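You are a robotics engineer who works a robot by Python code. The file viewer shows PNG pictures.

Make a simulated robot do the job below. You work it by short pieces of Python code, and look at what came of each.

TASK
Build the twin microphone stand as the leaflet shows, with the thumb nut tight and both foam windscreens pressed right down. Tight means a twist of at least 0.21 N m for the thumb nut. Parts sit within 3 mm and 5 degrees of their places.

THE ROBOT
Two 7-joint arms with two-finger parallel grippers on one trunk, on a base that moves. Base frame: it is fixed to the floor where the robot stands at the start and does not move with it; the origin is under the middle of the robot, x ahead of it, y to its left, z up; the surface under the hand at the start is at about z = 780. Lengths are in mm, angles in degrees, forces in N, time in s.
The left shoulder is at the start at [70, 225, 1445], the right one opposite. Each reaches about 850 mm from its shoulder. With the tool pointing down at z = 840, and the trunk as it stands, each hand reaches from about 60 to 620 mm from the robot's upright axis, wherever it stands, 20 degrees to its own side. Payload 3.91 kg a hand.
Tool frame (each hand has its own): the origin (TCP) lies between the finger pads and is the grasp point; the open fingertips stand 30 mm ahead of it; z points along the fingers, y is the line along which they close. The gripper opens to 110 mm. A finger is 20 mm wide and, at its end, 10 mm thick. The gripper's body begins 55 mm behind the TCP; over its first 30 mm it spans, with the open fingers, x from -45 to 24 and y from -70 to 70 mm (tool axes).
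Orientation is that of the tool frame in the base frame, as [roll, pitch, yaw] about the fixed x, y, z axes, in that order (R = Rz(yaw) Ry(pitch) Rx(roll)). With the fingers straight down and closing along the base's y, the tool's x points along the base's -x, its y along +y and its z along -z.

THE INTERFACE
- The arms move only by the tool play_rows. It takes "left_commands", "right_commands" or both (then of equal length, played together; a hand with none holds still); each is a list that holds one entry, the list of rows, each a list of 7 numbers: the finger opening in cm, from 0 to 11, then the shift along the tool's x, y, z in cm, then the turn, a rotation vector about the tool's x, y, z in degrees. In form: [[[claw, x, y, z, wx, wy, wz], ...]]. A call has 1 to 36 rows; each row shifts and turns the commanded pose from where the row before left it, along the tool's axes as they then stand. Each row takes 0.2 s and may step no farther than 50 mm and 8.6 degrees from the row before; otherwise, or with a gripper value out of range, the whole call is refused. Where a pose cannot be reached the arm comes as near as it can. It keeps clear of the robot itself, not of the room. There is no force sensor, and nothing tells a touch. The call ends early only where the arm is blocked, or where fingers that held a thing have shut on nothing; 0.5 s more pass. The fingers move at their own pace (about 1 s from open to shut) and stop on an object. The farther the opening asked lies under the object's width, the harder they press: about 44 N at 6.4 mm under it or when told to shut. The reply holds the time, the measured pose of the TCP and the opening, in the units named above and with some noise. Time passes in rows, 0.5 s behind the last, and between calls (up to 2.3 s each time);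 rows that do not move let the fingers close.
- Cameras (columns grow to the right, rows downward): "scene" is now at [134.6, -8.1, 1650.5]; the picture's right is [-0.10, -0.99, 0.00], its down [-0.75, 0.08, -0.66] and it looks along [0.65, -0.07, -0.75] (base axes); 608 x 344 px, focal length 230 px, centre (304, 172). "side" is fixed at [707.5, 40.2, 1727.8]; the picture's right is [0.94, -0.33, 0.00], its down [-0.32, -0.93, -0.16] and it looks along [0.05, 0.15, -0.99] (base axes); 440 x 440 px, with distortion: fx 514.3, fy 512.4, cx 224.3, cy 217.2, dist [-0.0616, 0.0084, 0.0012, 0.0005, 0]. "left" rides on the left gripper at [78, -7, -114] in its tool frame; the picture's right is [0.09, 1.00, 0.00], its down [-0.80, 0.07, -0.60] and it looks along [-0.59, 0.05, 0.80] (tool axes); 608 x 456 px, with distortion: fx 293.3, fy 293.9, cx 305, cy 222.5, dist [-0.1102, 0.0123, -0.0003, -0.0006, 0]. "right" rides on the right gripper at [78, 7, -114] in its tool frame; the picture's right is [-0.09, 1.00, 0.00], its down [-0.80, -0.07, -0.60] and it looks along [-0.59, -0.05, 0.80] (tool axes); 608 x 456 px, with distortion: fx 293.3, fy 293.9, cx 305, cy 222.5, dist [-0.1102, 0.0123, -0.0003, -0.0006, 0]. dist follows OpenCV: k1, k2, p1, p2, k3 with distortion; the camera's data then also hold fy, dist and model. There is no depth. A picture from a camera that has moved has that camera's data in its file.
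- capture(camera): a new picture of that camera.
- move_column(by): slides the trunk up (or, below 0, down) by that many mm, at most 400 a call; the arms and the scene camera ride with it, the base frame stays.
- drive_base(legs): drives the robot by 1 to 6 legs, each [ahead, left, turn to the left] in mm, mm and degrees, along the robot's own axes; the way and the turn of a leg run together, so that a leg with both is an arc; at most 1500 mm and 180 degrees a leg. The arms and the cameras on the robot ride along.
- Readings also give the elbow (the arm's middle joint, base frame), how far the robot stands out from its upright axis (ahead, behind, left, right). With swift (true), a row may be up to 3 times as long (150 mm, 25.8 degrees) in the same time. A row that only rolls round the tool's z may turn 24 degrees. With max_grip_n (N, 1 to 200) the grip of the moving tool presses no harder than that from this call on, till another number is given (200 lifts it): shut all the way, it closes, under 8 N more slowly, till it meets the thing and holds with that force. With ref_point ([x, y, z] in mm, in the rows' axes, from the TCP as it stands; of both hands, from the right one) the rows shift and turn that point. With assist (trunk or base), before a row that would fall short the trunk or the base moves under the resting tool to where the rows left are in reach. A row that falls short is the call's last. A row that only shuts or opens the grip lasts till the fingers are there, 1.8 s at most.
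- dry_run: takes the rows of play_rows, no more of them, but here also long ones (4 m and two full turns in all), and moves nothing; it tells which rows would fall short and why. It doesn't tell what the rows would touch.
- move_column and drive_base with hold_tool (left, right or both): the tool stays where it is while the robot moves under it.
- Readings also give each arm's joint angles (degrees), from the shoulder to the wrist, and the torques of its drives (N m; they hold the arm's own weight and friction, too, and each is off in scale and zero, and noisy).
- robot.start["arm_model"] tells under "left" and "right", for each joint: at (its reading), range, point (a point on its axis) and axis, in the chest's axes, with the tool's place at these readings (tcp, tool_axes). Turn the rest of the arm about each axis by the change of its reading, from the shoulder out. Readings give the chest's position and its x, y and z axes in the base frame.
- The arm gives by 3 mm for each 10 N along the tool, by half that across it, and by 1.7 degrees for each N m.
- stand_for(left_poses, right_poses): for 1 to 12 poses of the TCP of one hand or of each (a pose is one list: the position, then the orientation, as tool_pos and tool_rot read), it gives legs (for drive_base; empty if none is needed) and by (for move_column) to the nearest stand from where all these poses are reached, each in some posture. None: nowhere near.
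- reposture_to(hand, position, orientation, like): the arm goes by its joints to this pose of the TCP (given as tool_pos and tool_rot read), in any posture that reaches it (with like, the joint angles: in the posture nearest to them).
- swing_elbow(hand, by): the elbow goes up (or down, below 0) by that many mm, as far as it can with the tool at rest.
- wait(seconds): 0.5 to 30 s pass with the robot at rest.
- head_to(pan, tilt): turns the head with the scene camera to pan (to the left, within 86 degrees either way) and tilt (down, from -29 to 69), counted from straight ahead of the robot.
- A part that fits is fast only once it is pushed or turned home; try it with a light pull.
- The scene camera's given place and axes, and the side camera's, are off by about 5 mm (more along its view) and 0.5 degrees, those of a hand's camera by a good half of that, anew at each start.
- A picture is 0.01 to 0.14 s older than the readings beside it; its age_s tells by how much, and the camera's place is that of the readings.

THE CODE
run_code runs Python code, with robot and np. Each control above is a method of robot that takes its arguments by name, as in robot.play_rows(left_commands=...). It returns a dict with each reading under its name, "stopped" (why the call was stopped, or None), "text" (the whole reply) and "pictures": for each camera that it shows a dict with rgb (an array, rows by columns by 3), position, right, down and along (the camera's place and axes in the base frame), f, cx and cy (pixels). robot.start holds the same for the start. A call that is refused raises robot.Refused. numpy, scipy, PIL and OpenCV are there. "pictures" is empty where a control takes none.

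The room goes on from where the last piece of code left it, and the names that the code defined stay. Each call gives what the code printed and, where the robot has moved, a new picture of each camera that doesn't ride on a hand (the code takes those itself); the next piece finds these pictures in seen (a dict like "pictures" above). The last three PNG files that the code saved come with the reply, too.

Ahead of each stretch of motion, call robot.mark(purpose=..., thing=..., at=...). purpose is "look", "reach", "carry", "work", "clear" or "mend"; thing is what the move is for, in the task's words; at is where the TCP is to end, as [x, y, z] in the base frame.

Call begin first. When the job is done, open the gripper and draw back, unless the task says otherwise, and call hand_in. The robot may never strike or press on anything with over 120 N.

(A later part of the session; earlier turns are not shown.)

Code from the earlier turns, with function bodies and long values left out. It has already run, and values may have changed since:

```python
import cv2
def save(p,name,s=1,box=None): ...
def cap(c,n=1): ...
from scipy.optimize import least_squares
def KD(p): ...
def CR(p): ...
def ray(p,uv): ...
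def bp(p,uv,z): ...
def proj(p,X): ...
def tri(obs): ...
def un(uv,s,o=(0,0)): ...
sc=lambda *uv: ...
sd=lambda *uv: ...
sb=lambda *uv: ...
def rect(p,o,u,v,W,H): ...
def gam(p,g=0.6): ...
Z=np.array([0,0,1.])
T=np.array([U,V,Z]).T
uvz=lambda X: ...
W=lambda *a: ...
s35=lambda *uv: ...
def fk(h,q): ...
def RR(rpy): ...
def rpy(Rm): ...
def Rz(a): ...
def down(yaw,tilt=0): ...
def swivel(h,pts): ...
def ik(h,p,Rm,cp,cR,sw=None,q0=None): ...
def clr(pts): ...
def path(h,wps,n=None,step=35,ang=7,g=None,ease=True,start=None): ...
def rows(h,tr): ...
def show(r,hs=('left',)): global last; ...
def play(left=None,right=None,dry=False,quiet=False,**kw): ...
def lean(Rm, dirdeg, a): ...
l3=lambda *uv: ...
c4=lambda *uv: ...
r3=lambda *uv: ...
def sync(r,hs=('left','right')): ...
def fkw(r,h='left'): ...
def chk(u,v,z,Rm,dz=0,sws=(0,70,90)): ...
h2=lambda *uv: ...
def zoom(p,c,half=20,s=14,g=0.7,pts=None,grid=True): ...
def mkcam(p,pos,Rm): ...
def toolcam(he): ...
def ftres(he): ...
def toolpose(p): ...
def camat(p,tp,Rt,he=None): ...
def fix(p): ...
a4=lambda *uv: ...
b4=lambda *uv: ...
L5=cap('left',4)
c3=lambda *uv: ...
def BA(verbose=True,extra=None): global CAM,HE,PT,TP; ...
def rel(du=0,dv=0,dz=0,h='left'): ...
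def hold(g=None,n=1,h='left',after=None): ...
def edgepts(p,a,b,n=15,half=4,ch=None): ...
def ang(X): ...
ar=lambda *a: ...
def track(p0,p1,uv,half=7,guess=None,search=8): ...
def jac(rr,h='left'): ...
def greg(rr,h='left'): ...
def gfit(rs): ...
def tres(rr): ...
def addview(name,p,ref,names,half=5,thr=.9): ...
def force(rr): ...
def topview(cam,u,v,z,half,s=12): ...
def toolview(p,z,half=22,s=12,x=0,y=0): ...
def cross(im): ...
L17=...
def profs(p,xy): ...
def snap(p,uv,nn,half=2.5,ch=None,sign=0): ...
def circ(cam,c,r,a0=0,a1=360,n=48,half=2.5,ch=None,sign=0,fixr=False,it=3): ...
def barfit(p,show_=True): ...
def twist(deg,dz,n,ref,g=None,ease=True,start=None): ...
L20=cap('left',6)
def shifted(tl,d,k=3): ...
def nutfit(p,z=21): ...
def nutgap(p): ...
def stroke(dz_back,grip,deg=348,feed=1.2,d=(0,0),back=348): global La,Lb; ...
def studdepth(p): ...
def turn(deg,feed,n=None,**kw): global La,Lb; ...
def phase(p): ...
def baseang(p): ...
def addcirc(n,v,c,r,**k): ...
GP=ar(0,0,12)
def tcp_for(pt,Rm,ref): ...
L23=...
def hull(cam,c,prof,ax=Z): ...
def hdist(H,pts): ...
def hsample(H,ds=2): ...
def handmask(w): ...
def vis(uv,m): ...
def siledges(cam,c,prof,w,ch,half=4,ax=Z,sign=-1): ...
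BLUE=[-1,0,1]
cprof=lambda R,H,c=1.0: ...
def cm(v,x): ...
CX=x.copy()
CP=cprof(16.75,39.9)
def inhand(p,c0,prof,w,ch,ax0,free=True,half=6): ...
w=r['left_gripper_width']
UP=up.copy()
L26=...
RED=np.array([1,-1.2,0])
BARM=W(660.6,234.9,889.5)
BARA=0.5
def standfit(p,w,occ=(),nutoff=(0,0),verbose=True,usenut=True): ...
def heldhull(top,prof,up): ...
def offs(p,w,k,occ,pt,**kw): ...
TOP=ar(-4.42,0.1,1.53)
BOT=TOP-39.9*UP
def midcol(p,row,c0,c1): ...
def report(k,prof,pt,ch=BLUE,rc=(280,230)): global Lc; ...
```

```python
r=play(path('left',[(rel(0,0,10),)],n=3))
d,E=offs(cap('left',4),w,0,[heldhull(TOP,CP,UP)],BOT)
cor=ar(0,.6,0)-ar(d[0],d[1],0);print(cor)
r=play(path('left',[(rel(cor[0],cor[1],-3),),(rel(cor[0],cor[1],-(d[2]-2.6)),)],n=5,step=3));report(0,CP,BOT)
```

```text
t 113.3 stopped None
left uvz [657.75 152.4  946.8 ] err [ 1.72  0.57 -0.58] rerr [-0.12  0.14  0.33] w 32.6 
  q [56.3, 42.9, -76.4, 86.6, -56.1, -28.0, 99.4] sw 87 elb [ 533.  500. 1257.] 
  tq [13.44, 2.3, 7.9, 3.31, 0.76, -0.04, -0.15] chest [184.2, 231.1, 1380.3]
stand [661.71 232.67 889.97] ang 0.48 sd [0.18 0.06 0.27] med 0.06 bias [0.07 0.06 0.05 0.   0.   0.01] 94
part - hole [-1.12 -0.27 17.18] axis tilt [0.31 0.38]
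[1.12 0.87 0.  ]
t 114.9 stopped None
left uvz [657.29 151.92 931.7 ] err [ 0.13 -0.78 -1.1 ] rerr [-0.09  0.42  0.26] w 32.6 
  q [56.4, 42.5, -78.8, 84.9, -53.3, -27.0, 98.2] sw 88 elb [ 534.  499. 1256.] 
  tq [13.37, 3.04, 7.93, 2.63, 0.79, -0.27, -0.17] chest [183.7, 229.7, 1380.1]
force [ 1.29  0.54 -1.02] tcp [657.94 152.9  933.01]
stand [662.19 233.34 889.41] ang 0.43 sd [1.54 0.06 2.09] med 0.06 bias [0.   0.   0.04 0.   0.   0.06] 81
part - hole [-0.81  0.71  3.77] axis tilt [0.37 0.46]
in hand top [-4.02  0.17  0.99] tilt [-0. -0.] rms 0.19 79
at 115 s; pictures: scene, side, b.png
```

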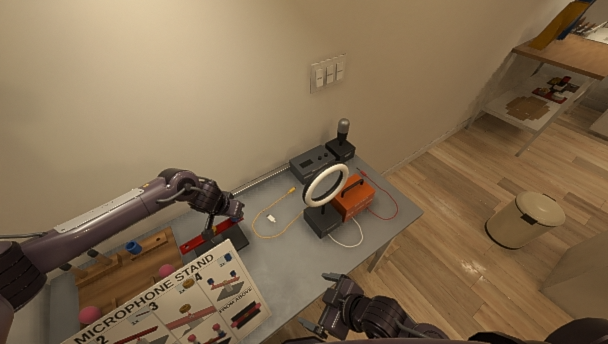

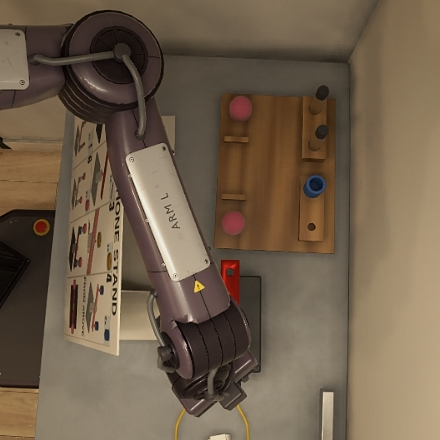

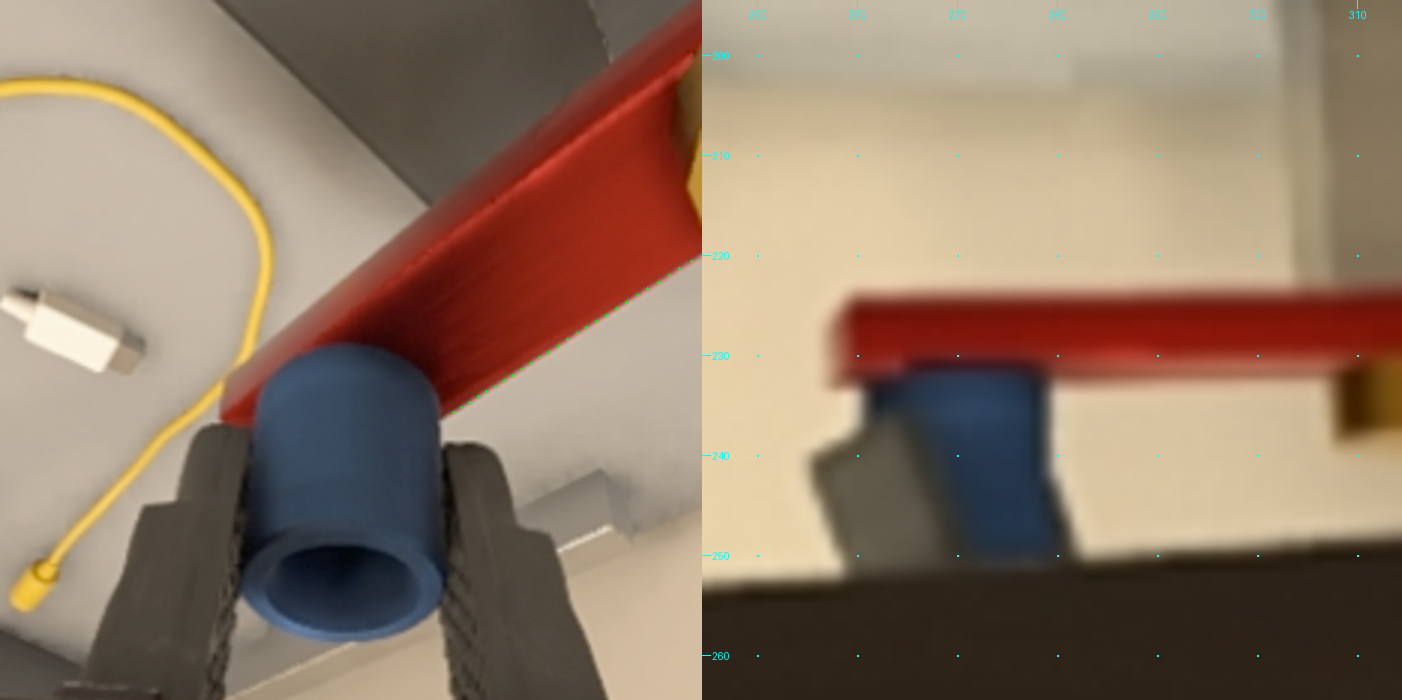

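```python
tl=path('left',[(rel(0,0,-7),)],n=3);r=play(tl);print(force(r))
tl0=path('left',[(rel(0,0,5),)],n=2);tl0+=hold(4.6,after=tl0)
Rc2=down(185,20);g=tcp_for(W(811.2,474.8,830.5),Rc2,GP)
tl=path('left',[(rel(0,0,48),),(W(725,260,975),down(135,20)),(W(795,430,935),down(178,20)),(g+66*Z,Rc2),(g+42*Z,)],start=tl0[-1],ang=7,step=33)
if 'every' in play(tl0+tl,dry=True):
    robot.mark(purpose='clear',thing='first microphone clip',at=rel(0,0,48).tolist())
    r=play(tl0)
    robot.mark(purpose='reach',thing='second microphone clip',at=g.tolist())
    r=play(tl);L30=cap('left',6);tp,Rt=toolpose(L30);print(uvz(tp));save(L30,'a.png',2)
    up=Rt.T@Z;c,ax,e=inhand(L30,Rt.T@(CX[3:6]-tp),CP,46.3,BLUE,up,False);d=uvz(Rt@(c-(GP+12*up)));print('move',d)
```

```text
t 115.7 stopped None
left uvz [657.48 151.99 930.1 ] err [ 0.32 -0.72  4.3 ] rerr [-0.26  0.15  0.3 ] w 32.6 
  q [56.2, 42.3, -78.8, 84.3, -52.8, -27.0, 97.7] sw 88 elb [ 533.  495. 1253.] 
  tq [10.86, 2.96, 5.29, 0.29, 0.35, -0.52, -0.12] chest [180.7, 231.2, 1379.1]
[ 3.56  0.05 -9.76]
every row is in reach
t 117.2 stopped None
left uvz [658.87 153.75 930.2 ] err [ 1.71  1.05 -0.6 ] rerr [-0.16  0.35  0.26] w 45.7 
  q [56.1, 42.6, -78.7, 84.6, -52.9, -26.9, 97.8] sw 88 elb [ 534.  497. 1253.] 
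  tq [13.28, 2.07, 7.67, 3.22, 0.81, -0.03, -0.17] chest [182.1, 230.6, 1379.7]
t 120.9 stopped None
left uvz [809.55 476.57 882.7 ] err [ 2.09  3.47 -1.08] rerr [0.09 0.26 0.27] w 45.7 
  q [46.1, 57.7, -69.0, 58.9, -49.8, -24.7, 136.1] sw 105 elb [ 509.  578. 1265.] 
  tq [11.43, 7.35, 6.1, 1.21, 0.69, -0.27, -0.14] chest [185.0, 230.7, 1380.4]
[808.97 477.07 883.23]
in hand top [10.09 -2.62 38.7 ] tilt [ 0. -0.] rms 0.16 122
move [  0.7   -2.47 -40.55]
at 121 s; pictures: scene, side, a.png
```

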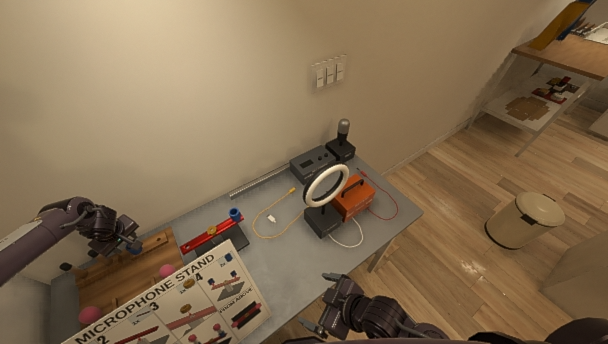

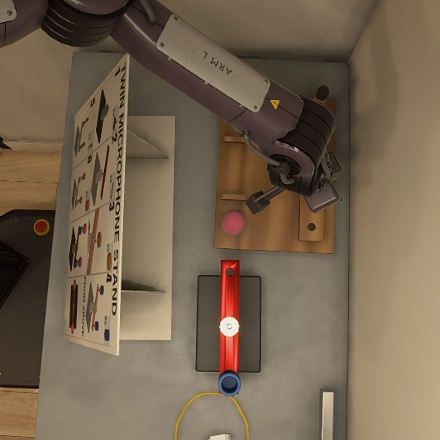

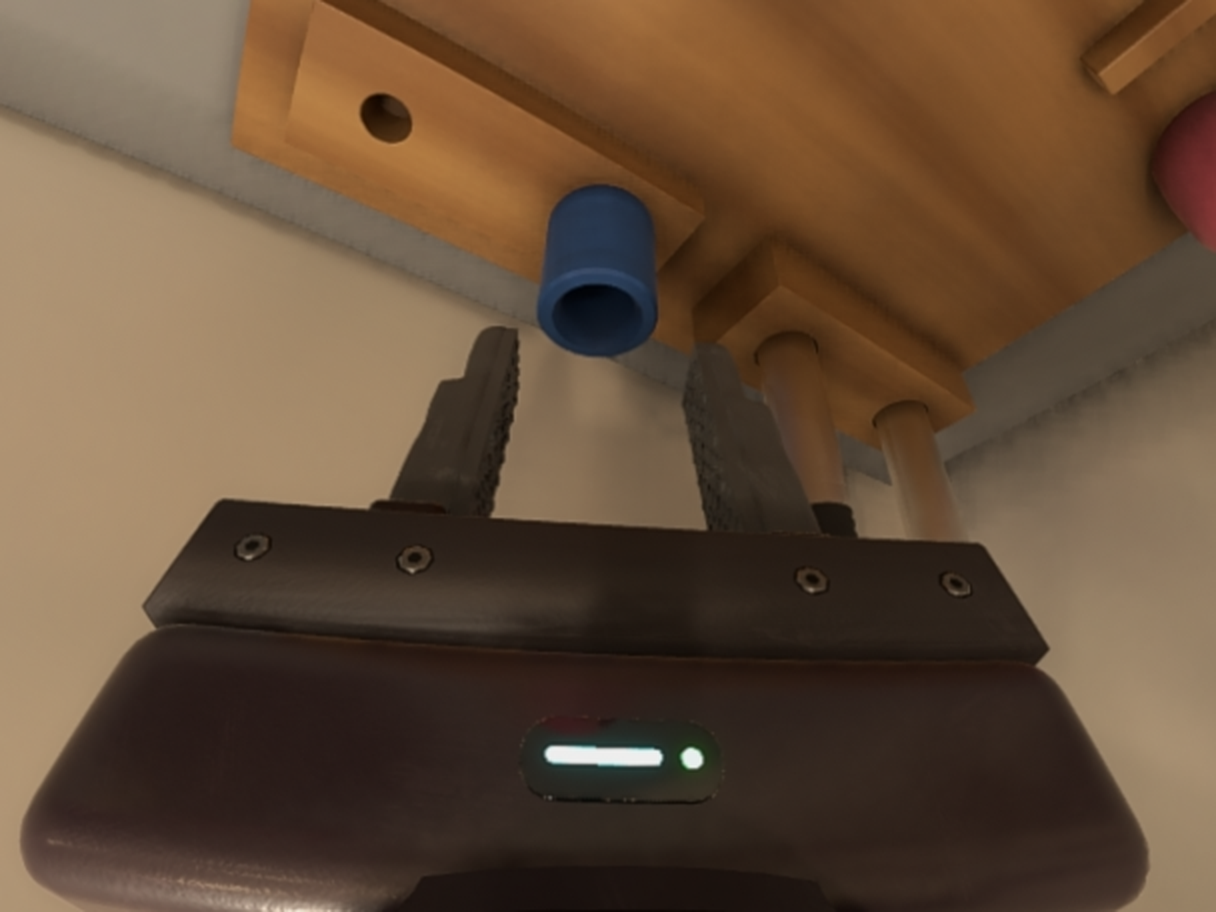

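```python
r=play(path('left',[(rel(d[0]+.2,d[1]+.2,d[2]),)],n=5));L31=cap('left',4)
up=toolpose(L31)[1].T@Z
c,ax,e=inhand(L31,GP+12*up,CP,46,BLUE,up,False)
r=play(hold(0));L32=cap('left',6);w=r['left_gripper_width'];print(force(r))
c,ax,e=inhand(L32,c,CP,w,BLUE,up,False)
TOP=c.copy();UP=up.copy();BOT=TOP-39.9*UP
assert 31<w<35 and np.linalg.norm(c-(GP+12*up))<4
Rp2=down(140,20);HOLE=[W(660.4,148.8,889.8),W(661.8,318.8,889.8)]
g=tcp_for(HOLE[1],Rp2,BOT)+W(-1.3,0,0.7)
tl=path('left',[(rel(0,0,35),),(W(785,445,935),down(175,20)),(W(700,355,976),down(150,20)),(g+46*Z,Rp2),(g+16*Z,)],step=30,ang=7)
if 'every' in play(tl,dry=True):
    robot.mark(purpose='carry',thing='second microphone clip',at=g.tolist())
    r=play(tl);L33=cap('left',6);print(uvz(toolpose(L33)[0]))
    c,ax,e=inhand(L33,TOP,CP,w,BLUE,UP,False,3)
    d,E=offs(L33,w,1,[heldhull(TOP,CP,UP),hull(fix(L33),HOLE[0]+41*Z,CP)],BOT)
    save(zoom(L33,(280,130),200,3,pts=E,grid=False)[200:1000],'a.png')
```

```text
t 123.0 stopped None
left uvz [808.88 470.07 842.9 ] err [ 0.52 -0.76 -0.33] rerr [0.13 0.17 0.27] w 45.7 
  q [44.4, 51.6, -69.9, 50.2, -44.6, -23.3, 132.5] sw 106 elb [ 508.  553. 1243.] 
  tq [11.59, 7.09, 5.51, 1.21, 0.57, -0.29, -0.1] chest [185.1, 230.5, 1380.4]
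in hand top [-6.17  4.36  1.51] tilt [ 0. -0.] rms 0.16 123
t 124.0 stopped None
left uvz [807.78 471.7  842.9 ] err [-0.59  0.87 -0.33] rerr [0.26 0.12 0.5 ] w 32.9 
  q [44.3, 51.7, -69.9, 50.2, -44.7, -23.5, 132.6] sw 106 elb [ 508.  553. 1243.] 
  tq [12.7, 5.08, 5.7, 1.89, 0.85, 0.23, -0.12] chest [184.9, 231.1, 1380.4]
[ 0.64 -2.12 -1.47]
in hand top [-5.88  0.22  2.05] tilt [-0. -0.] rms 0.15 79
every row is in reach
t 127.1 stopped None
left uvz [656.2  319.15 945.8 ] err [ 1.66 -1.77 -0.51] rerr [-0.07  0.35  0.23] w 32.9 
  q [45.9, 67.4, -72.8, 104.3, -51.9, -32.8, 122.9] sw 97 elb [ 491.  619. 1291.] 
  tq [10.27, 5.49, 7.78, 2.85, 0.7, -0.1, -0.18] chest [183.8, 231.8, 1379.6]
[656.59 321.55 945.35]
in hand top [-5.72  0.21  1.88] tilt [-0. -0.] rms 0.15 80
stand [660.48 235.72 891.  ] ang 0.22 sd [0.29 0.26 0.3 ] med 0.1 bias [-0.   -0.   -0.2   0.09 -0.41] 78
part - hole [ 1.43 -1.34 14.49] axis tilt [0.39 0.34]
at 127 s; pictures: scene, side, a.png
```

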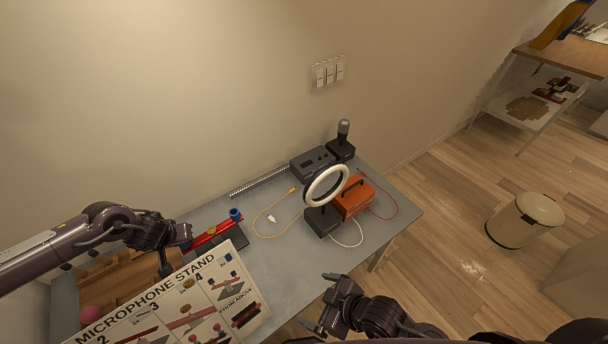

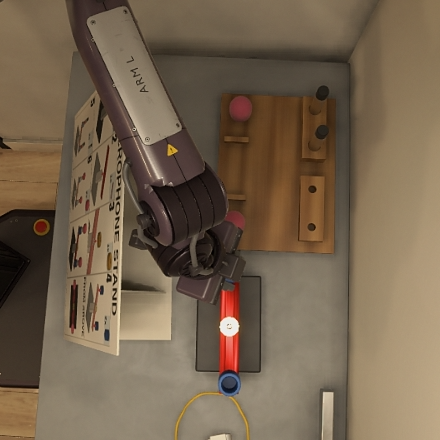

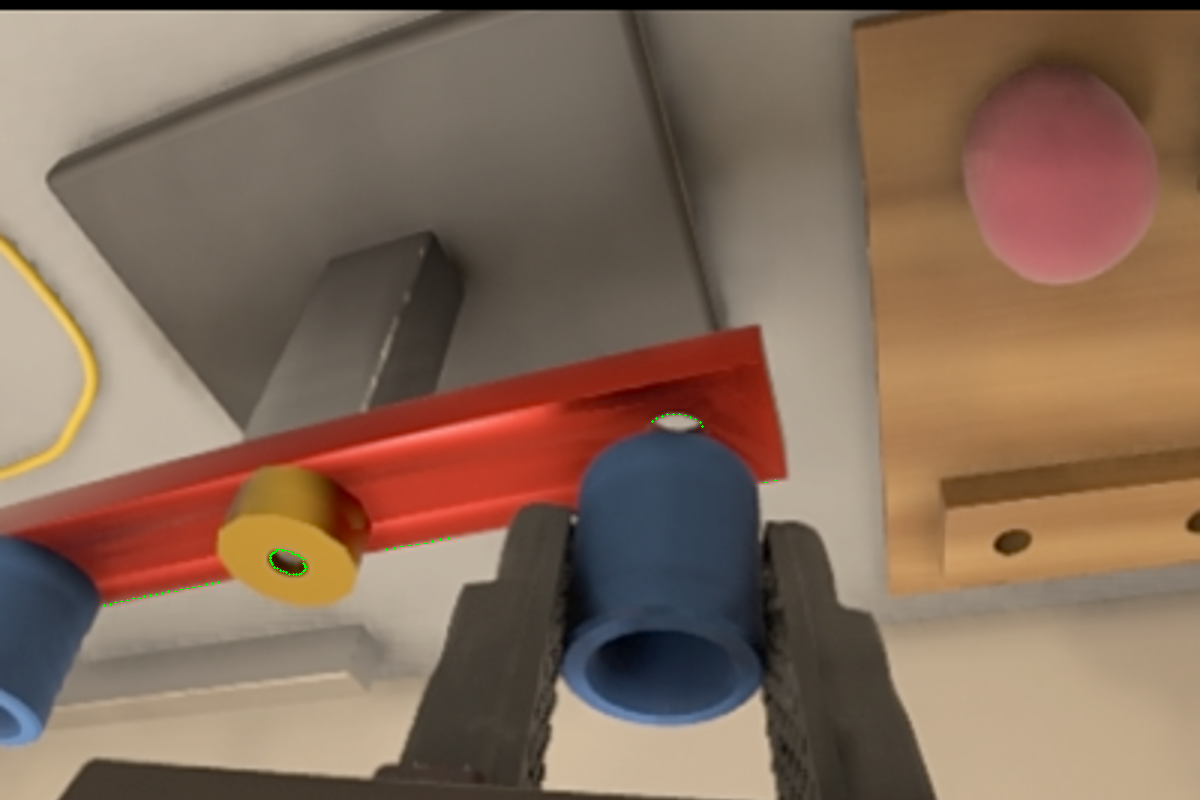

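```python
def standfit(p,w,occ=(),verbose=True,usenut=True,bt=12.0,holes=(0,1)):
    A=fix(p);m=handmask(w).astype(np.uint8)
    for H in occ: 
        mm=np.zeros_like(m);cv2.fillConvexPoly(mm,H.round().astype(np.int32),1);m|=cv2.dilate(mm,np.ones((7,7),np.uint8))
    def frame(x): return BARM+x[:3],Rz(-(BARA+x[3]))@T
    x=np.zeros(4);o,F=frame(x)
    mn=np.zeros_like(m);cv2.fillConvexPoly(mn,hull(A,o,[(17.5,0),(17.5,15)]).round().astype(np.int32),1)
    cl=F.T@(A['position']-o);G=[]
    t=np.radians(np.arange(0,360,10));d=np.c_[np.cos(t),np.sin(t),0*t];tg=np.c_[-d[:,1],d[:,0],0*t]
    for sgn in(-1,1):
        vv=np.arange(-102,103,2.);G.append((np.c_[0*vv+15*sgn,vv,0*vv-(bt if cl[0]*sgn>15 else 0)],np.tile([sgn,0,0],(len(vv),1)),np.tile([0,1,0],(len(vv),1)),RED,-1,m|mn))
        uu=np.arange(-13.5,14,1.);G.append((np.c_[uu,0*uu+105*sgn,0*uu-(bt if cl[1]*sgn>105 else 0)],np.tile([0,sgn,0],(len(uu),1)),np.tile([1,0,0],(len(uu),1)),RED,-1,m|mn))
        if (sgn+1)//2 in holes: G.append((ar(0,85*sgn,0)+6.4*d,d,tg,RED,1,m|mn))
    if usenut:
        G.append((ar(0,0,14)+4.15*d,d,tg,[1,0,-1.3],1,m))
        k=(d@cl)<-.3*np.linalg.norm(cl[:2]);G.append((ar(0,0,14)+14.9*d[k],d[k],tg[k],[0,1,-1.1],-1,m))
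    for it in range(3):
        o,F=frame(x);Xs=[];Es=[];Ns=[];gi=[]
        for j,(X,n,tg,ch,sg,mk) in enumerate(G):
            uv=proj(A,o+X@F.T);ok=vis(uv,mk>0)
            if ok.sum()<3: continue
            X,n,tg,uv=X[ok],n[ok],tg[ok],uv[ok];tt=proj(A,o+(X+.1*tg)@F.T)-uv;nn=np.c_[tt[:,1],-tt[:,0]];nn/=np.linalg.norm(nn,axis=1)[:,None]
            nn*=np.sign(((proj(A,o+(X+.1*n)@F.T)-uv)*nn).sum(1))[:,None]
            e,g=snap(A,uv,nn,5 if it==0 else 2,ch,sg);Xs.append(X);Es.append(e);Ns.append(nn);gi+=[j]*len(e)
        X,E,N,gi=np.vstack(Xs),np.vstack(Es),np.vstack(Ns),np.array(gi)
        def f(y):
            o,F=frame(y);return np.r_[(((proj(A,o+X@F.T)-E)*N).sum(1)+y[4:][gi])/.4,y[:3]/1.2,y[3]/.3,y[4:]/.2]
        s=least_squares(f,np.r_[x,np.zeros(len(G))],loss='cauchy');x=s.x[:4]
    o,F=frame(x);sd_=np.sqrt(np.diag(T.T@np.linalg.inv(s.jac.T@s.jac)[:3,:3]@T))
    if verbose:print('stand',uvz(o),'ang',round(BARA+x[3],2),'sd',sd_,'med',round(np.median(np.abs(s.fun))*.4,2),'bias',s.x[4:],len(E))
    return o,F,E
BARM=W(661,234.3,889.8);BARA=.45
d,E=offs(L33,w,1,[heldhull(TOP,CP,UP),hull(fix(L33),HOLE[0]+41*Z,CP)],BOT)
for p in(L17,L20,L26):standfit(p,28 if p is not L26 else 32.6,[heldhull(ar(-2,0,21),[(15.5,0),(15.5,-14)],-Z)] if p is not L26 else [heldhull(TOP,CP,UP)],usenut=p is L26)
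save(zoom(L33,(280,130),200,3,pts=E,grid=False)[200:1000],'a.png')
```

```text
stand [661.22 234.88 890.16] ang 0.28 sd [0.22 0.19 0.21] med 0.08 bias [-1.06  0.   -0.   -0.14 -0.09  0.39 -0.37 -0.04] 219
part - hole [ 0.6  -0.5  15.33] axis tilt [0.39 0.34]
stand [661.02 234.48 890.16] ang 0.22 sd [0.08 0.05 0.1 ] med 0.09 bias [-1.41 -0.16  0.03 -0.04 -0.   -0.1 ] 285
stand [660.18 234.21 889.72] ang 0.31 sd [0.07 0.05 0.09] med 0.09 bias [-0.27  0.01 -0.11 -1.08  0.11 -0.05] 285
stand [661.18 234.79 890.4 ] ang 0.53 sd [0.1  0.05 0.16] med 0.1 bias [-1.12  0.12 -0.07  0.03 -0.   -0.   -0.12 -0.  ] 191
at 127 s; pictures: a.png
```

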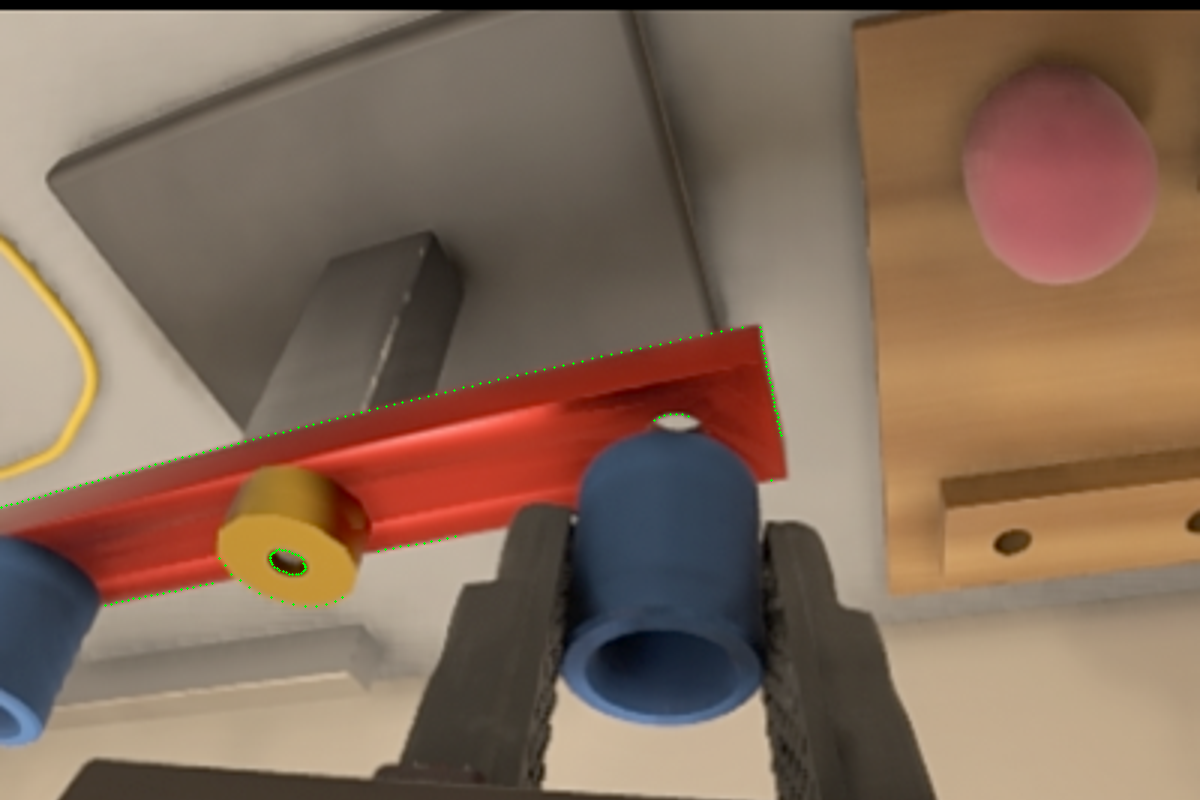

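```python
standfit.__defaults__=((),True,True,10.7,(0,1))
OCC=lambda p:[hull(fix(p),HOLE[0]+41*Z,CP)]
def report(k,prof,pt,ch=BLUE,rc=(335,230),**kw):
    global Lc,d
    Lc=cap('left',4);print('force',force(last),'tcp',uvz(toolpose(Lc)[0]));w=last['left_gripper_width']
    try: d,E=offs(Lc,w,k,[heldhull(TOP,prof,UP)]+OCC(Lc),pt,**kw)
    except Exception as ex: print(ex);E=None
    inhand(Lc,TOP,prof,w,ch,UP,False,4)
    R7=cap('right',4);save(np.hstack([zoom(Lc,(304,140),117,3,pts=E,grid=False)[:700],zoom(R7,rc,35,10,g=1)]),'b.png')
r=play(path('left',[(rel(-1.0,.7,-1.5),),(rel(-1.0,.7,-9),)],n=4,step=3));report(1,CP,BOT)
```

```text
t 128.8 stopped None
left uvz [656.07 321.02 936.7 ] err [ 2.53 -0.61 -0.61] rerr [-0.02  0.22  0.27] w 32.9 
  q [44.9, 66.9, -73.3, 103.4, -50.0, -33.4, 121.9] sw 97 elb [ 491.  618. 1290.] 
  tq [9.18, 4.6, 6.95, 3.89, 0.65, -0.01, -0.12] chest [184.1, 232.0, 1379.5]
force [-1.17 -0.29 -0.06] tcp [653.53 320.93 937.33]
stand [659.49 233.37 891.5 ] ang 0.25 sd [0.18 0.14 0.17] med 0.1 bias [ 0.12  0.   -0.   -0.29 -0.03 -0.   -0.46 -0.09] 209
part - hole [-0.57  0.4   6.  ] axis tilt [0.23 0.32]
in hand top [-5.55  0.23  1.7 ] tilt [-0. -0.] rms 0.15 80
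at 129 s; pictures: scene, side, b.png
```

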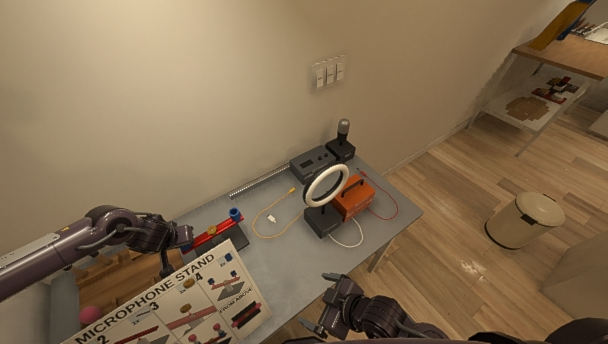

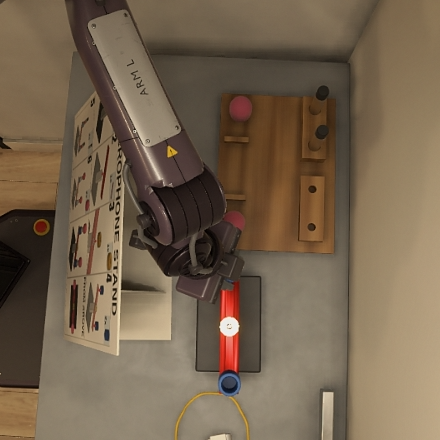

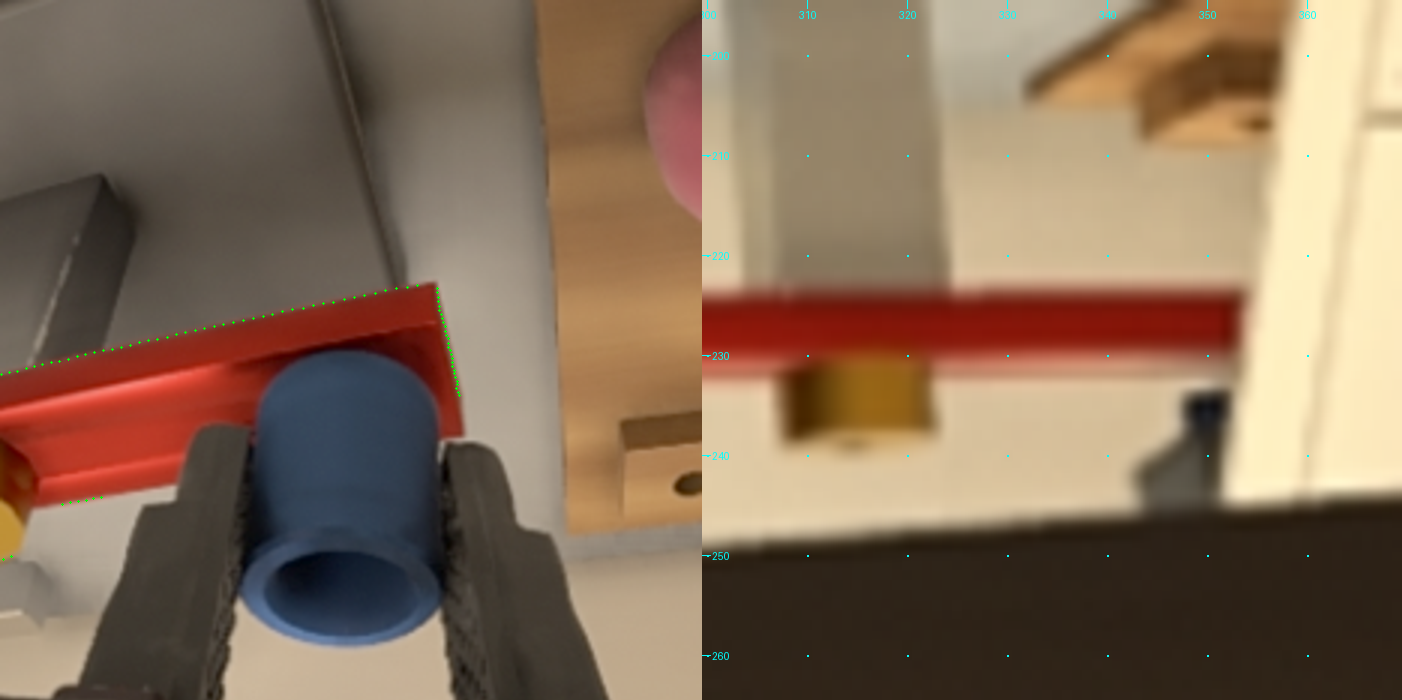

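```python
robot.mark(purpose='work',thing='second microphone clip',at=rel(0,0,-5).tolist())
r=play(path('left',[(rel(0.1,0.1,-11),)],n=4));report(1,CP,BOT)
save(np.hstack([zoom(L23,(535,222),72,5,g=.7),zoom(L30,(430,215),72,5,g=.7)]),'a.png')
save(np.hstack([zoom(L5,(385,110),72,5,g=.7),zoom(L17,(555,315),45,8,g=.7)]),'c.png')
```

```text
t 129.9 stopped None
left uvz [655.86 320.41 930.5 ] err [ 2.22 -1.31  4.19] rerr [-0.18  0.07  0.23] w 32.9 
  q [44.3, 66.4, -73.6, 102.4, -48.7, -33.4, 120.9] sw 97 elb [ 492.  616. 1286.] 
  tq [6.92, 3.65, 3.97, 2.22, 0.07, 0.64, -0.2] chest [181.8, 231.3, 1380.3]
force [-1.21 -1.23 -9.48] tcp [655.18 321.47 930.62]
stand [661.   234.07 890.6 ] ang 0.22 sd [0.16 0.14 0.16] med 0.09 bias [ 0.03  0.    0.   -0.27 -0.02 -0.   -0.51 -0.13] 206
part - hole [-0.26  0.16  0.2 ] axis tilt [0.06 0.43]
in hand top [-5.67  0.25  1.84] tilt [-0.  0.] rms 0.14 80
at 130 s; pictures: scene, side, b.png, a.png, c.png
```

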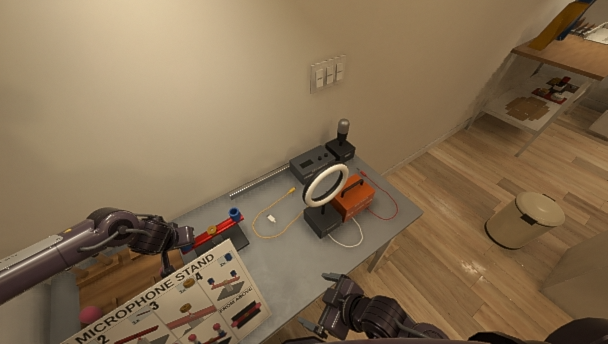

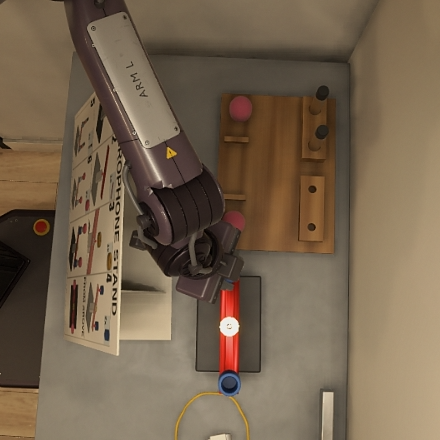

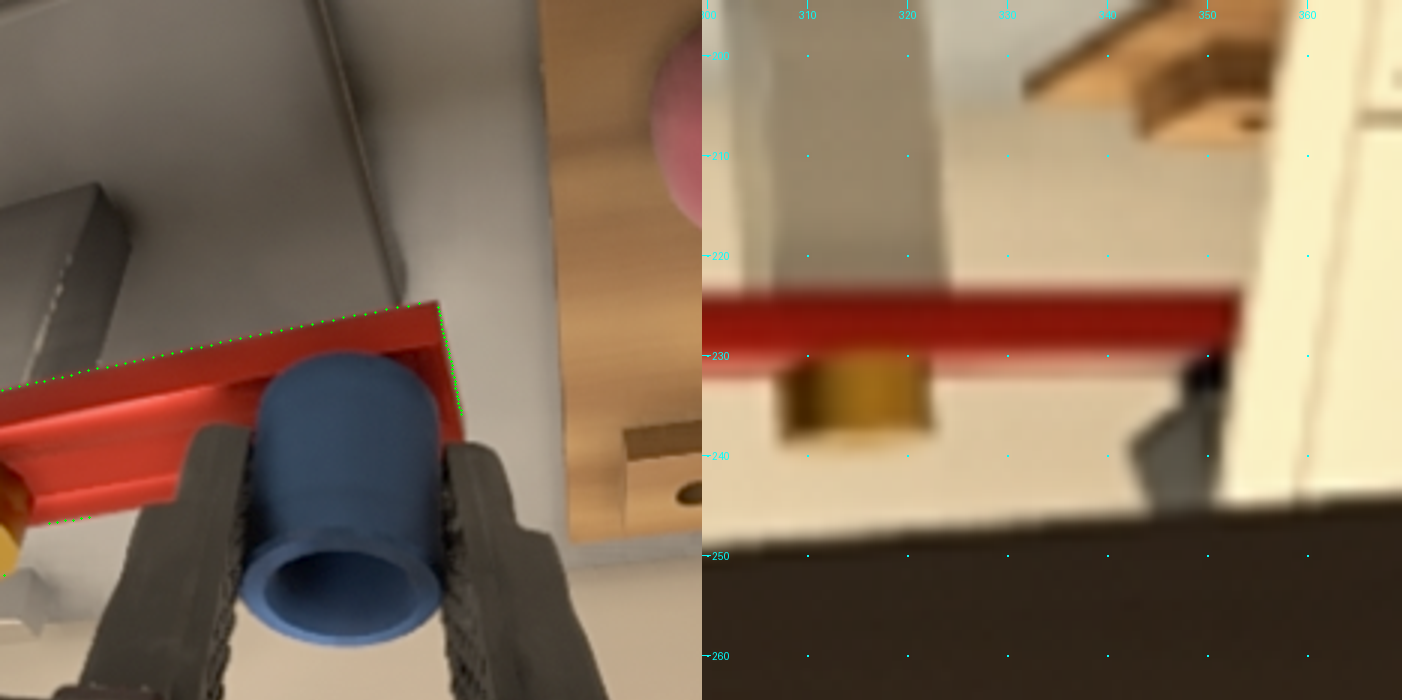

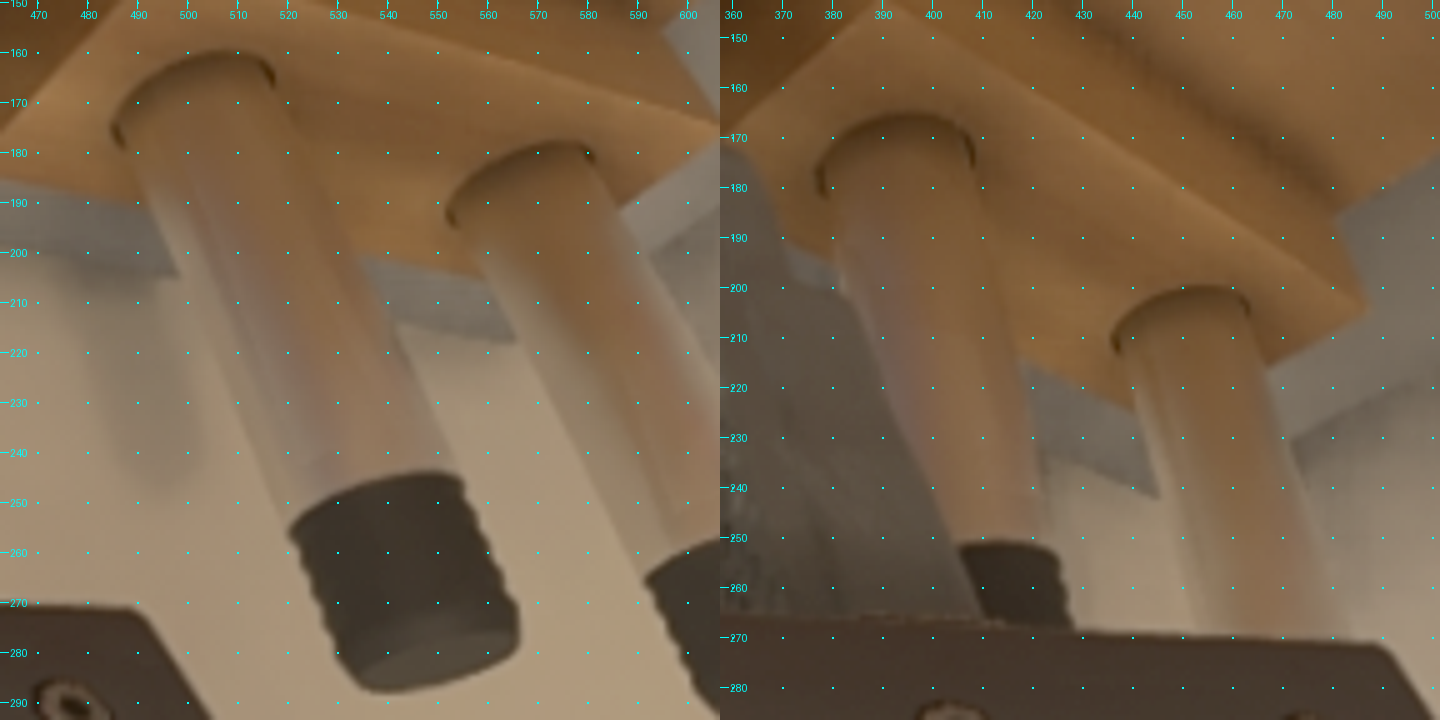

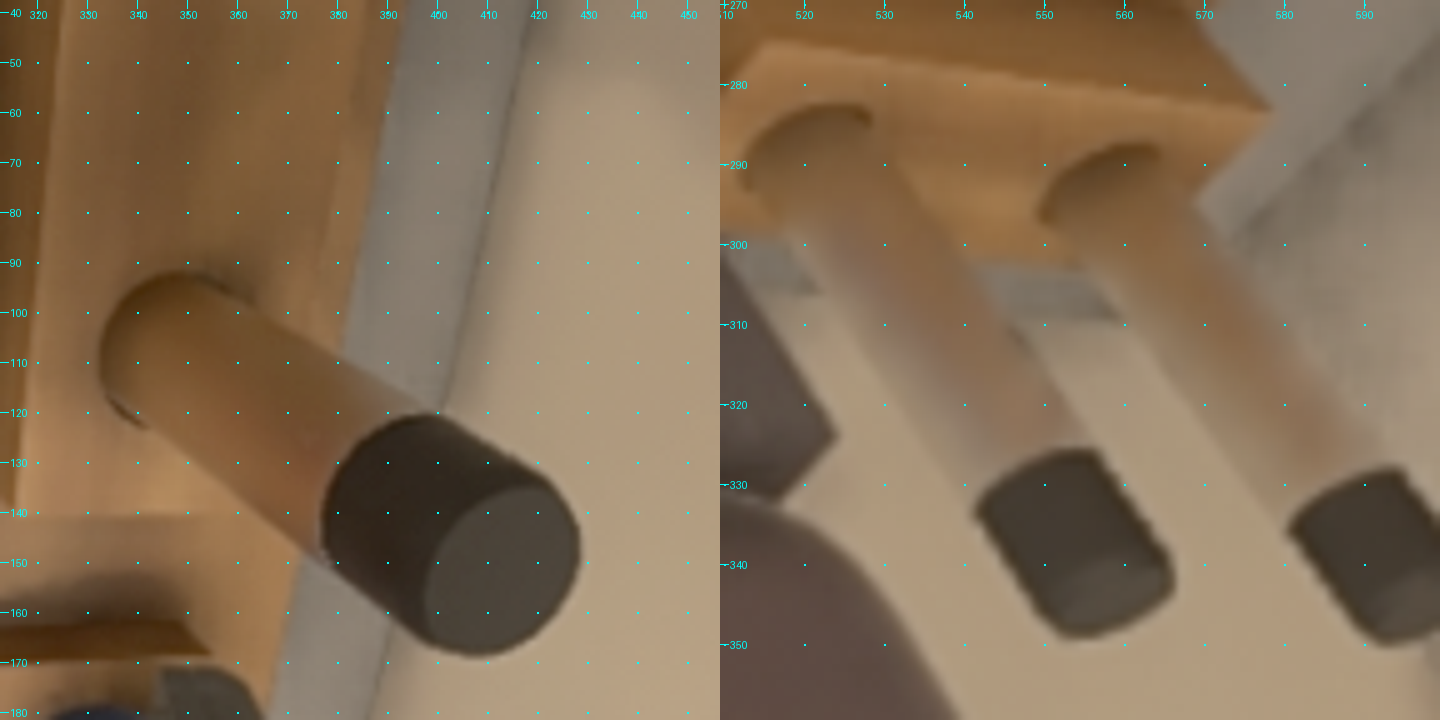

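```python
LUM=[1,1,1]
hprof=lambda R,H,c:[(R-c,0),(R,-c),(R,-H)]
A17=fix(L17);A17['position']=A17['position']+W(0,0,-.4);CAM['17']=A17
SV=[('23',0,46.3),('4',0,43.8),('5',0,43.8),('17',0,28),('17',1,28),('23',1,46.3),('4',1,43.8),('5',1,43.8),('6',0,43.8)]
x=np.r_[W(816,556,900),W(820,626,900),10.8,20,1.5];vs=sorted({s[0] for s in SV});x=np.r_[x,np.zeros(3*len(vs))]
def cm(v,x): return mkcam(CAM[v],CAM[v]['position']+x[9+3*vs.index(v):][:3],CR(CAM[v]))
for it in range(4):
    E=[siledges(cm(v,x),x[3*k:3*k+3],hprof(*x[6:9]),w_,LUM,6 if it<2 else 2,sign=1) for v,k,w_ in SV]
    s=least_squares(lambda x:np.concatenate([hdist(hull(cm(v,x),x[3*k:3*k+3],hprof(*x[6:9])),e)/.6 for (v,k,w_),e in zip(SV,E)]+[x[9:]/.5]),x,loss='soft_l1');x=s.x
    print(uvz(x[:3]),uvz(x[3:6]),x[6:9],np.std(s.fun)*.6)
MX=x.copy()
for cam,a0,a1 in[(CAM['23'],120,300),(fix(L30),110,290),(CAM['5'],40,220),(CAM['14'],70,250)]:
    for c0 in(W(816,556,813.3),W(819.5,626,813.3)):
        if vis(proj(cam,c0)[None],np.zeros((456,608),bool))[0]:
            c,r_,e=circ(cam,c0,11.5,a0,a1,half=4,ch=LUM,sign=1);print(uvz(c),round(r_,2),round(e,2))
cp=np.array(last['chest position']);cR=np.array(last['chest axes']).T
chk(811,554,867,down(185,25));chk(814,624,867,down(185,25));chk(811,554,910,down(185,25));chk(657,153,1030,down(110,25));chk(657,322,1030,down(125,25));chk(760,430,1020,down(150,25))
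```

```text
[815.04 555.79 901.64] [817.78 625.28 901.56] [ 9.95 20.09  1.32] 0.5849996347372911
[815.04 555.81 901.73] [817.76 625.27 901.66] [ 9.95 20.12  1.41] 0.5004154555657947
[815.05 555.8  901.65] [817.78 625.28 901.57] [ 9.95 20.08  1.34] 0.4551649332577897
[815.04 555.81 901.73] [817.75 625.27 901.66] [ 9.95 20.12  1.41] 0.4552810831129992
[815.61 555.93 813.3 ] 11.67 0.07
[818.32 625.49 813.3 ] 11.65 0.1
[818.12 557.57 813.3 ] 11.8 0.09
[820.85 627.68 813.3 ] 11.68 0.07
[816.15 555.16 813.3 ] 11.86 0.07
[816.37 555.52 813.3 ] 11.64 0.06
(811, 554, 867) 0 [ 16.  14.  36.  61.  11. -58.   7.] 0.0 elb [ 390.  460. 1108.] clr 36
(811, 554, 867) 70 [ 12.  48. -10.  57. -37. -42.  94.] 0.0 elb [ 432.  598. 1187.] clr 106
(811, 554, 867) 90 [ 21.  57. -34.  56. -40. -32. 112.] 0.0 elb [ 459.  609. 1224.] clr 138
(814, 624, 867) 0 [ 17.  19.  44.  55.   5. -56.   3.] 0.0 elb [ 406.  483. 1118.] clr 45
(814, 624, 867) 70 [ 10.  49.  -2.  50. -37. -37.  83.] 0.0 elb [ 428.  607. 1191.] clr 107
(814, 624, 867) 90 [ 16.  58. -24.  49. -39. -27. 101.] 0.0 elb [ 448.  619. 1224.] clr 134
(811, 554, 910) 0 [ 15.  13.  36.  69.  15. -65.   3.] 0.0 elb [ 385.  459. 1105.] clr 50
(811, 554, 910) 70 [ 10.  52.  -6.  64. -46. -45. 100.] 0.0 elb [ 430.  613. 1199.] clr 131
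(811, 554, 910) 90 [ 19.  62. -31.  64. -47. -34. 117.] 0.0 elb [ 456.  627. 1244.] clr 166
(657, 153, 1030) 0 [ 10.  -9.  -3. 102.  28. -88. -45.] 0.4 elb [ 304.  363. 1092.] clr 120
(657, 153, 1030) 70 [ 45.  43. -50.  96. -70. -37.  98.] 0.0 elb [ 513.  519. 1229.] clr 182
(657, 153, 1030) 90 [ 66.  49. -79.  98. -60. -26. 108.] 0.0 elb [ 543.  524. 1300.] clr 182
(657, 322, 1030) 0 [  4.   2.   5. 112.  75. -96. -83.] 0.0 elb [ 309.  429. 1083.] clr 120
(657, 322, 1030) 70 [  6.  59. -10. 113. -72. -37.  99.] 0.0 elb [ 426.  639. 1224.] clr 175
(657, 322, 1030) 90 [ 26.  74. -41. 114. -58. -28. 107.] 0.0 elb [ 460.  655. 1303.] clr 175
(760, 430, 1020) 0 [ 14.   8.  42.  95. -61. -83.  39.] 0.0 elb [ 366.  440. 1097.] clr 91
(760, 430, 1020) 70 [  6.  58.  -1.  93. -69. -39. 101.] 0.0 elb [ 428.  639. 1226.] clr 188
(760, 430, 1020) 90 [ 18.  73. -27.  95. -59. -28. 111.] 0.0 elb [ 451.  659. 1295.] clr 223
at 130 s; pictures: none, as the robot has not moved
```

```python
HP=hprof(9.95,20.1,1.4);MIC=[W(815.4,555.8,901.7),W(818.1,625.3,901.7)];GD=44
tl0=path('left',[(rel(0,0,4.7),)],n=2);tl0+=hold(4.4,after=tl0)
Rm_=down(175,25);g=tcp_for(MIC[0]-GD*Z,Rm_,GP)+W(-1,-.7,.8);fw=Rz(-5)@ar(1,0,0)
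tl=path('left',[(rel(0,0,45),),(W(715,440,968),down(160,23)),(g-40*fw+45*Z,Rm_),(g-26*fw+20*Z,)],start=tl0[-1],ang=7,step=33)
if 'every' in play(tl0+tl,dry=True):
    robot.mark(purpose='clear',thing='second microphone clip',at=rel(0,0,48).tolist())
    r=play(tl0)
    robot.mark(purpose='reach',thing='first microphone',at=g.tolist())
    r=play(tl);L35=cap('left',6);tp,Rt=toolpose(L35);print(uvz(tp));save(L35,'a.png',2)
    up=Rt.T@Z;c,ax,e=inhand(L35,Rt.T@(MIC[0]-tp),HP,44,[-1,-1,-1],up,False);d=uvz(Rt@(c-(GP+GD*up)));print('move',d,uvz(tp+Rt@c))
```

```text
every row is in reach
t 131.7 stopped None
left uvz [655.27 319.99 932.  ] err [ 1.62 -1.74  0.99] rerr [-0.07  0.35  0.53] w 43.8 
  q [44.3, 66.6, -73.3, 102.8, -49.2, -33.4, 121.3] sw 97 elb [ 487.  617. 1289.] 
  tq [9.47, 4.86, 6.95, 2.78, 0.76, -0.25, -0.19] chest [183.8, 231.1, 1381.1]
t 134.8 stopped None
left uvz [785.3  547.76 888.6 ] err [ 0.98  0.44 -0.78] rerr [-0.1   0.39  0.3 ] w 43.8 
  q [40.1, 72.8, -75.0, 72.7, -35.1, -19.4, 128.6] sw 116 elb [ 475.  644. 1298.] 
  tq [8.8, 9.08, 6.66, 0.21, 0.89, -0.36, -0.13] chest [183.4, 231.6, 1379.7]
[784.75 548.48 888.4 ]
in hand top [-34.7   -0.57   2.04] tilt [0. 0.] rms 0.24 44
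move [ 26.59   6.51 -20.47] [816.18 556.26 901.03]
at 135 s; pictures: scene, side, a.png
```

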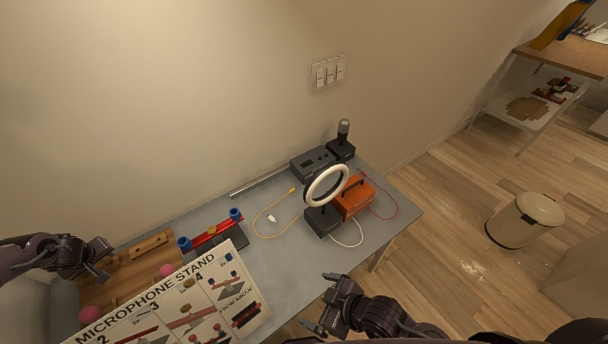

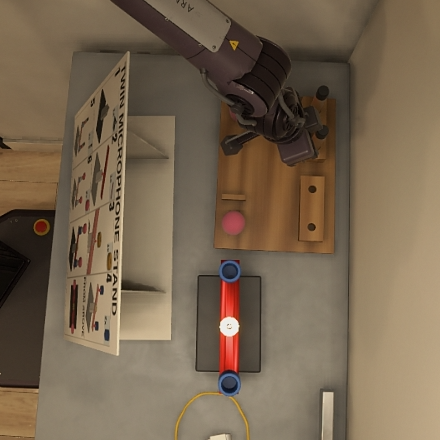

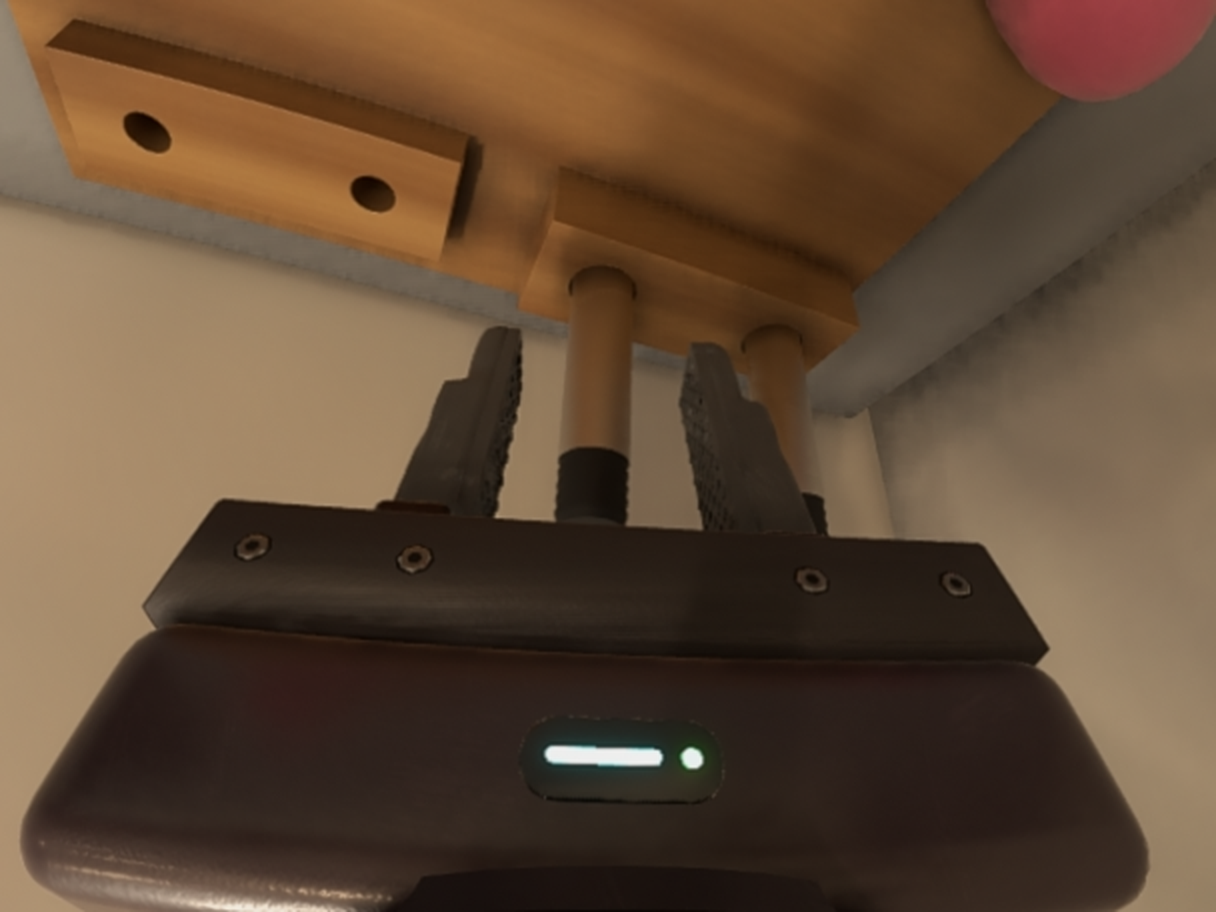

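```python
DK=[-1,-1,-1]
def trayfit(p,verbose=True):
    A=fix(p);pts=[W(809.05,406.0,802),W(811.94,475.9,802)];uv=[];X=[]
    for c0 in pts:
        if vis(proj(A,c0)[None],handmask(30))[0]:
            c,r_,e=circ(A,c0,6.4,half=5,ch=LUM,sign=1);uv.append(proj(A,c));X.append(c0)
            if verbose:print('block hole',uvz(c),round(r_,2),round(e,2))
    return X,uv
r=play(path('left',[(rel(*d),)],n=5,g=3.4));L36=cap('left',6);tp,Rt=toolpose(L36);up=Rt.T@Z;print(uvz(tp))
c,ax,e=inhand(L36,Rt.T@(MIC[0]-tp),HP,34,DK,up,False);print('off',c-(GP+GD*up),uvz(tp+Rt@c))
ch_,r_,e2=circ(fix(L36),MIC[0]-88.4*Z,11.7,100,290,half=4,ch=LUM,sign=1);print(uvz(ch_),r_,e2,Rt.T@(ch_-tp));trayfit(L36)
save(zoom(L36,(302,190),80,6,pts=e),'a.png')
```

```text
t 136.2 stopped None
left uvz [811.49 554.38 866.9 ] err [ 0.58  0.54 -2.01] rerr [-0.21  0.46  0.26] w 34.2 
  q [41.1, 65.9, -75.0, 60.1, -33.9, -15.5, 123.6] sw 115 elb [ 487.  616. 1277.] 
  tq [9.78, 8.91, 5.96, -0.17, 0.97, -0.31, -0.12] chest [183.5, 231.4, 1379.7]
[811.46 555.54 865.7 ]
in hand top [-17.94   0.36 -32.1 ] tilt [0. 0.] rms 0.08 32
off [ 0.4   0.51 -4.1 ] [814.16 556.76 902.35]
[817.26 557.44 813.3 ] 11.885631107857558 0.09201410364860628 [16.29  0.54 50.17]
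block hole [810.68 406.68 802.  ] 7.21 0.08
block hole [813.32 477.   802.  ] 7.2 0.06
at 136 s; pictures: scene, side, a.png
```

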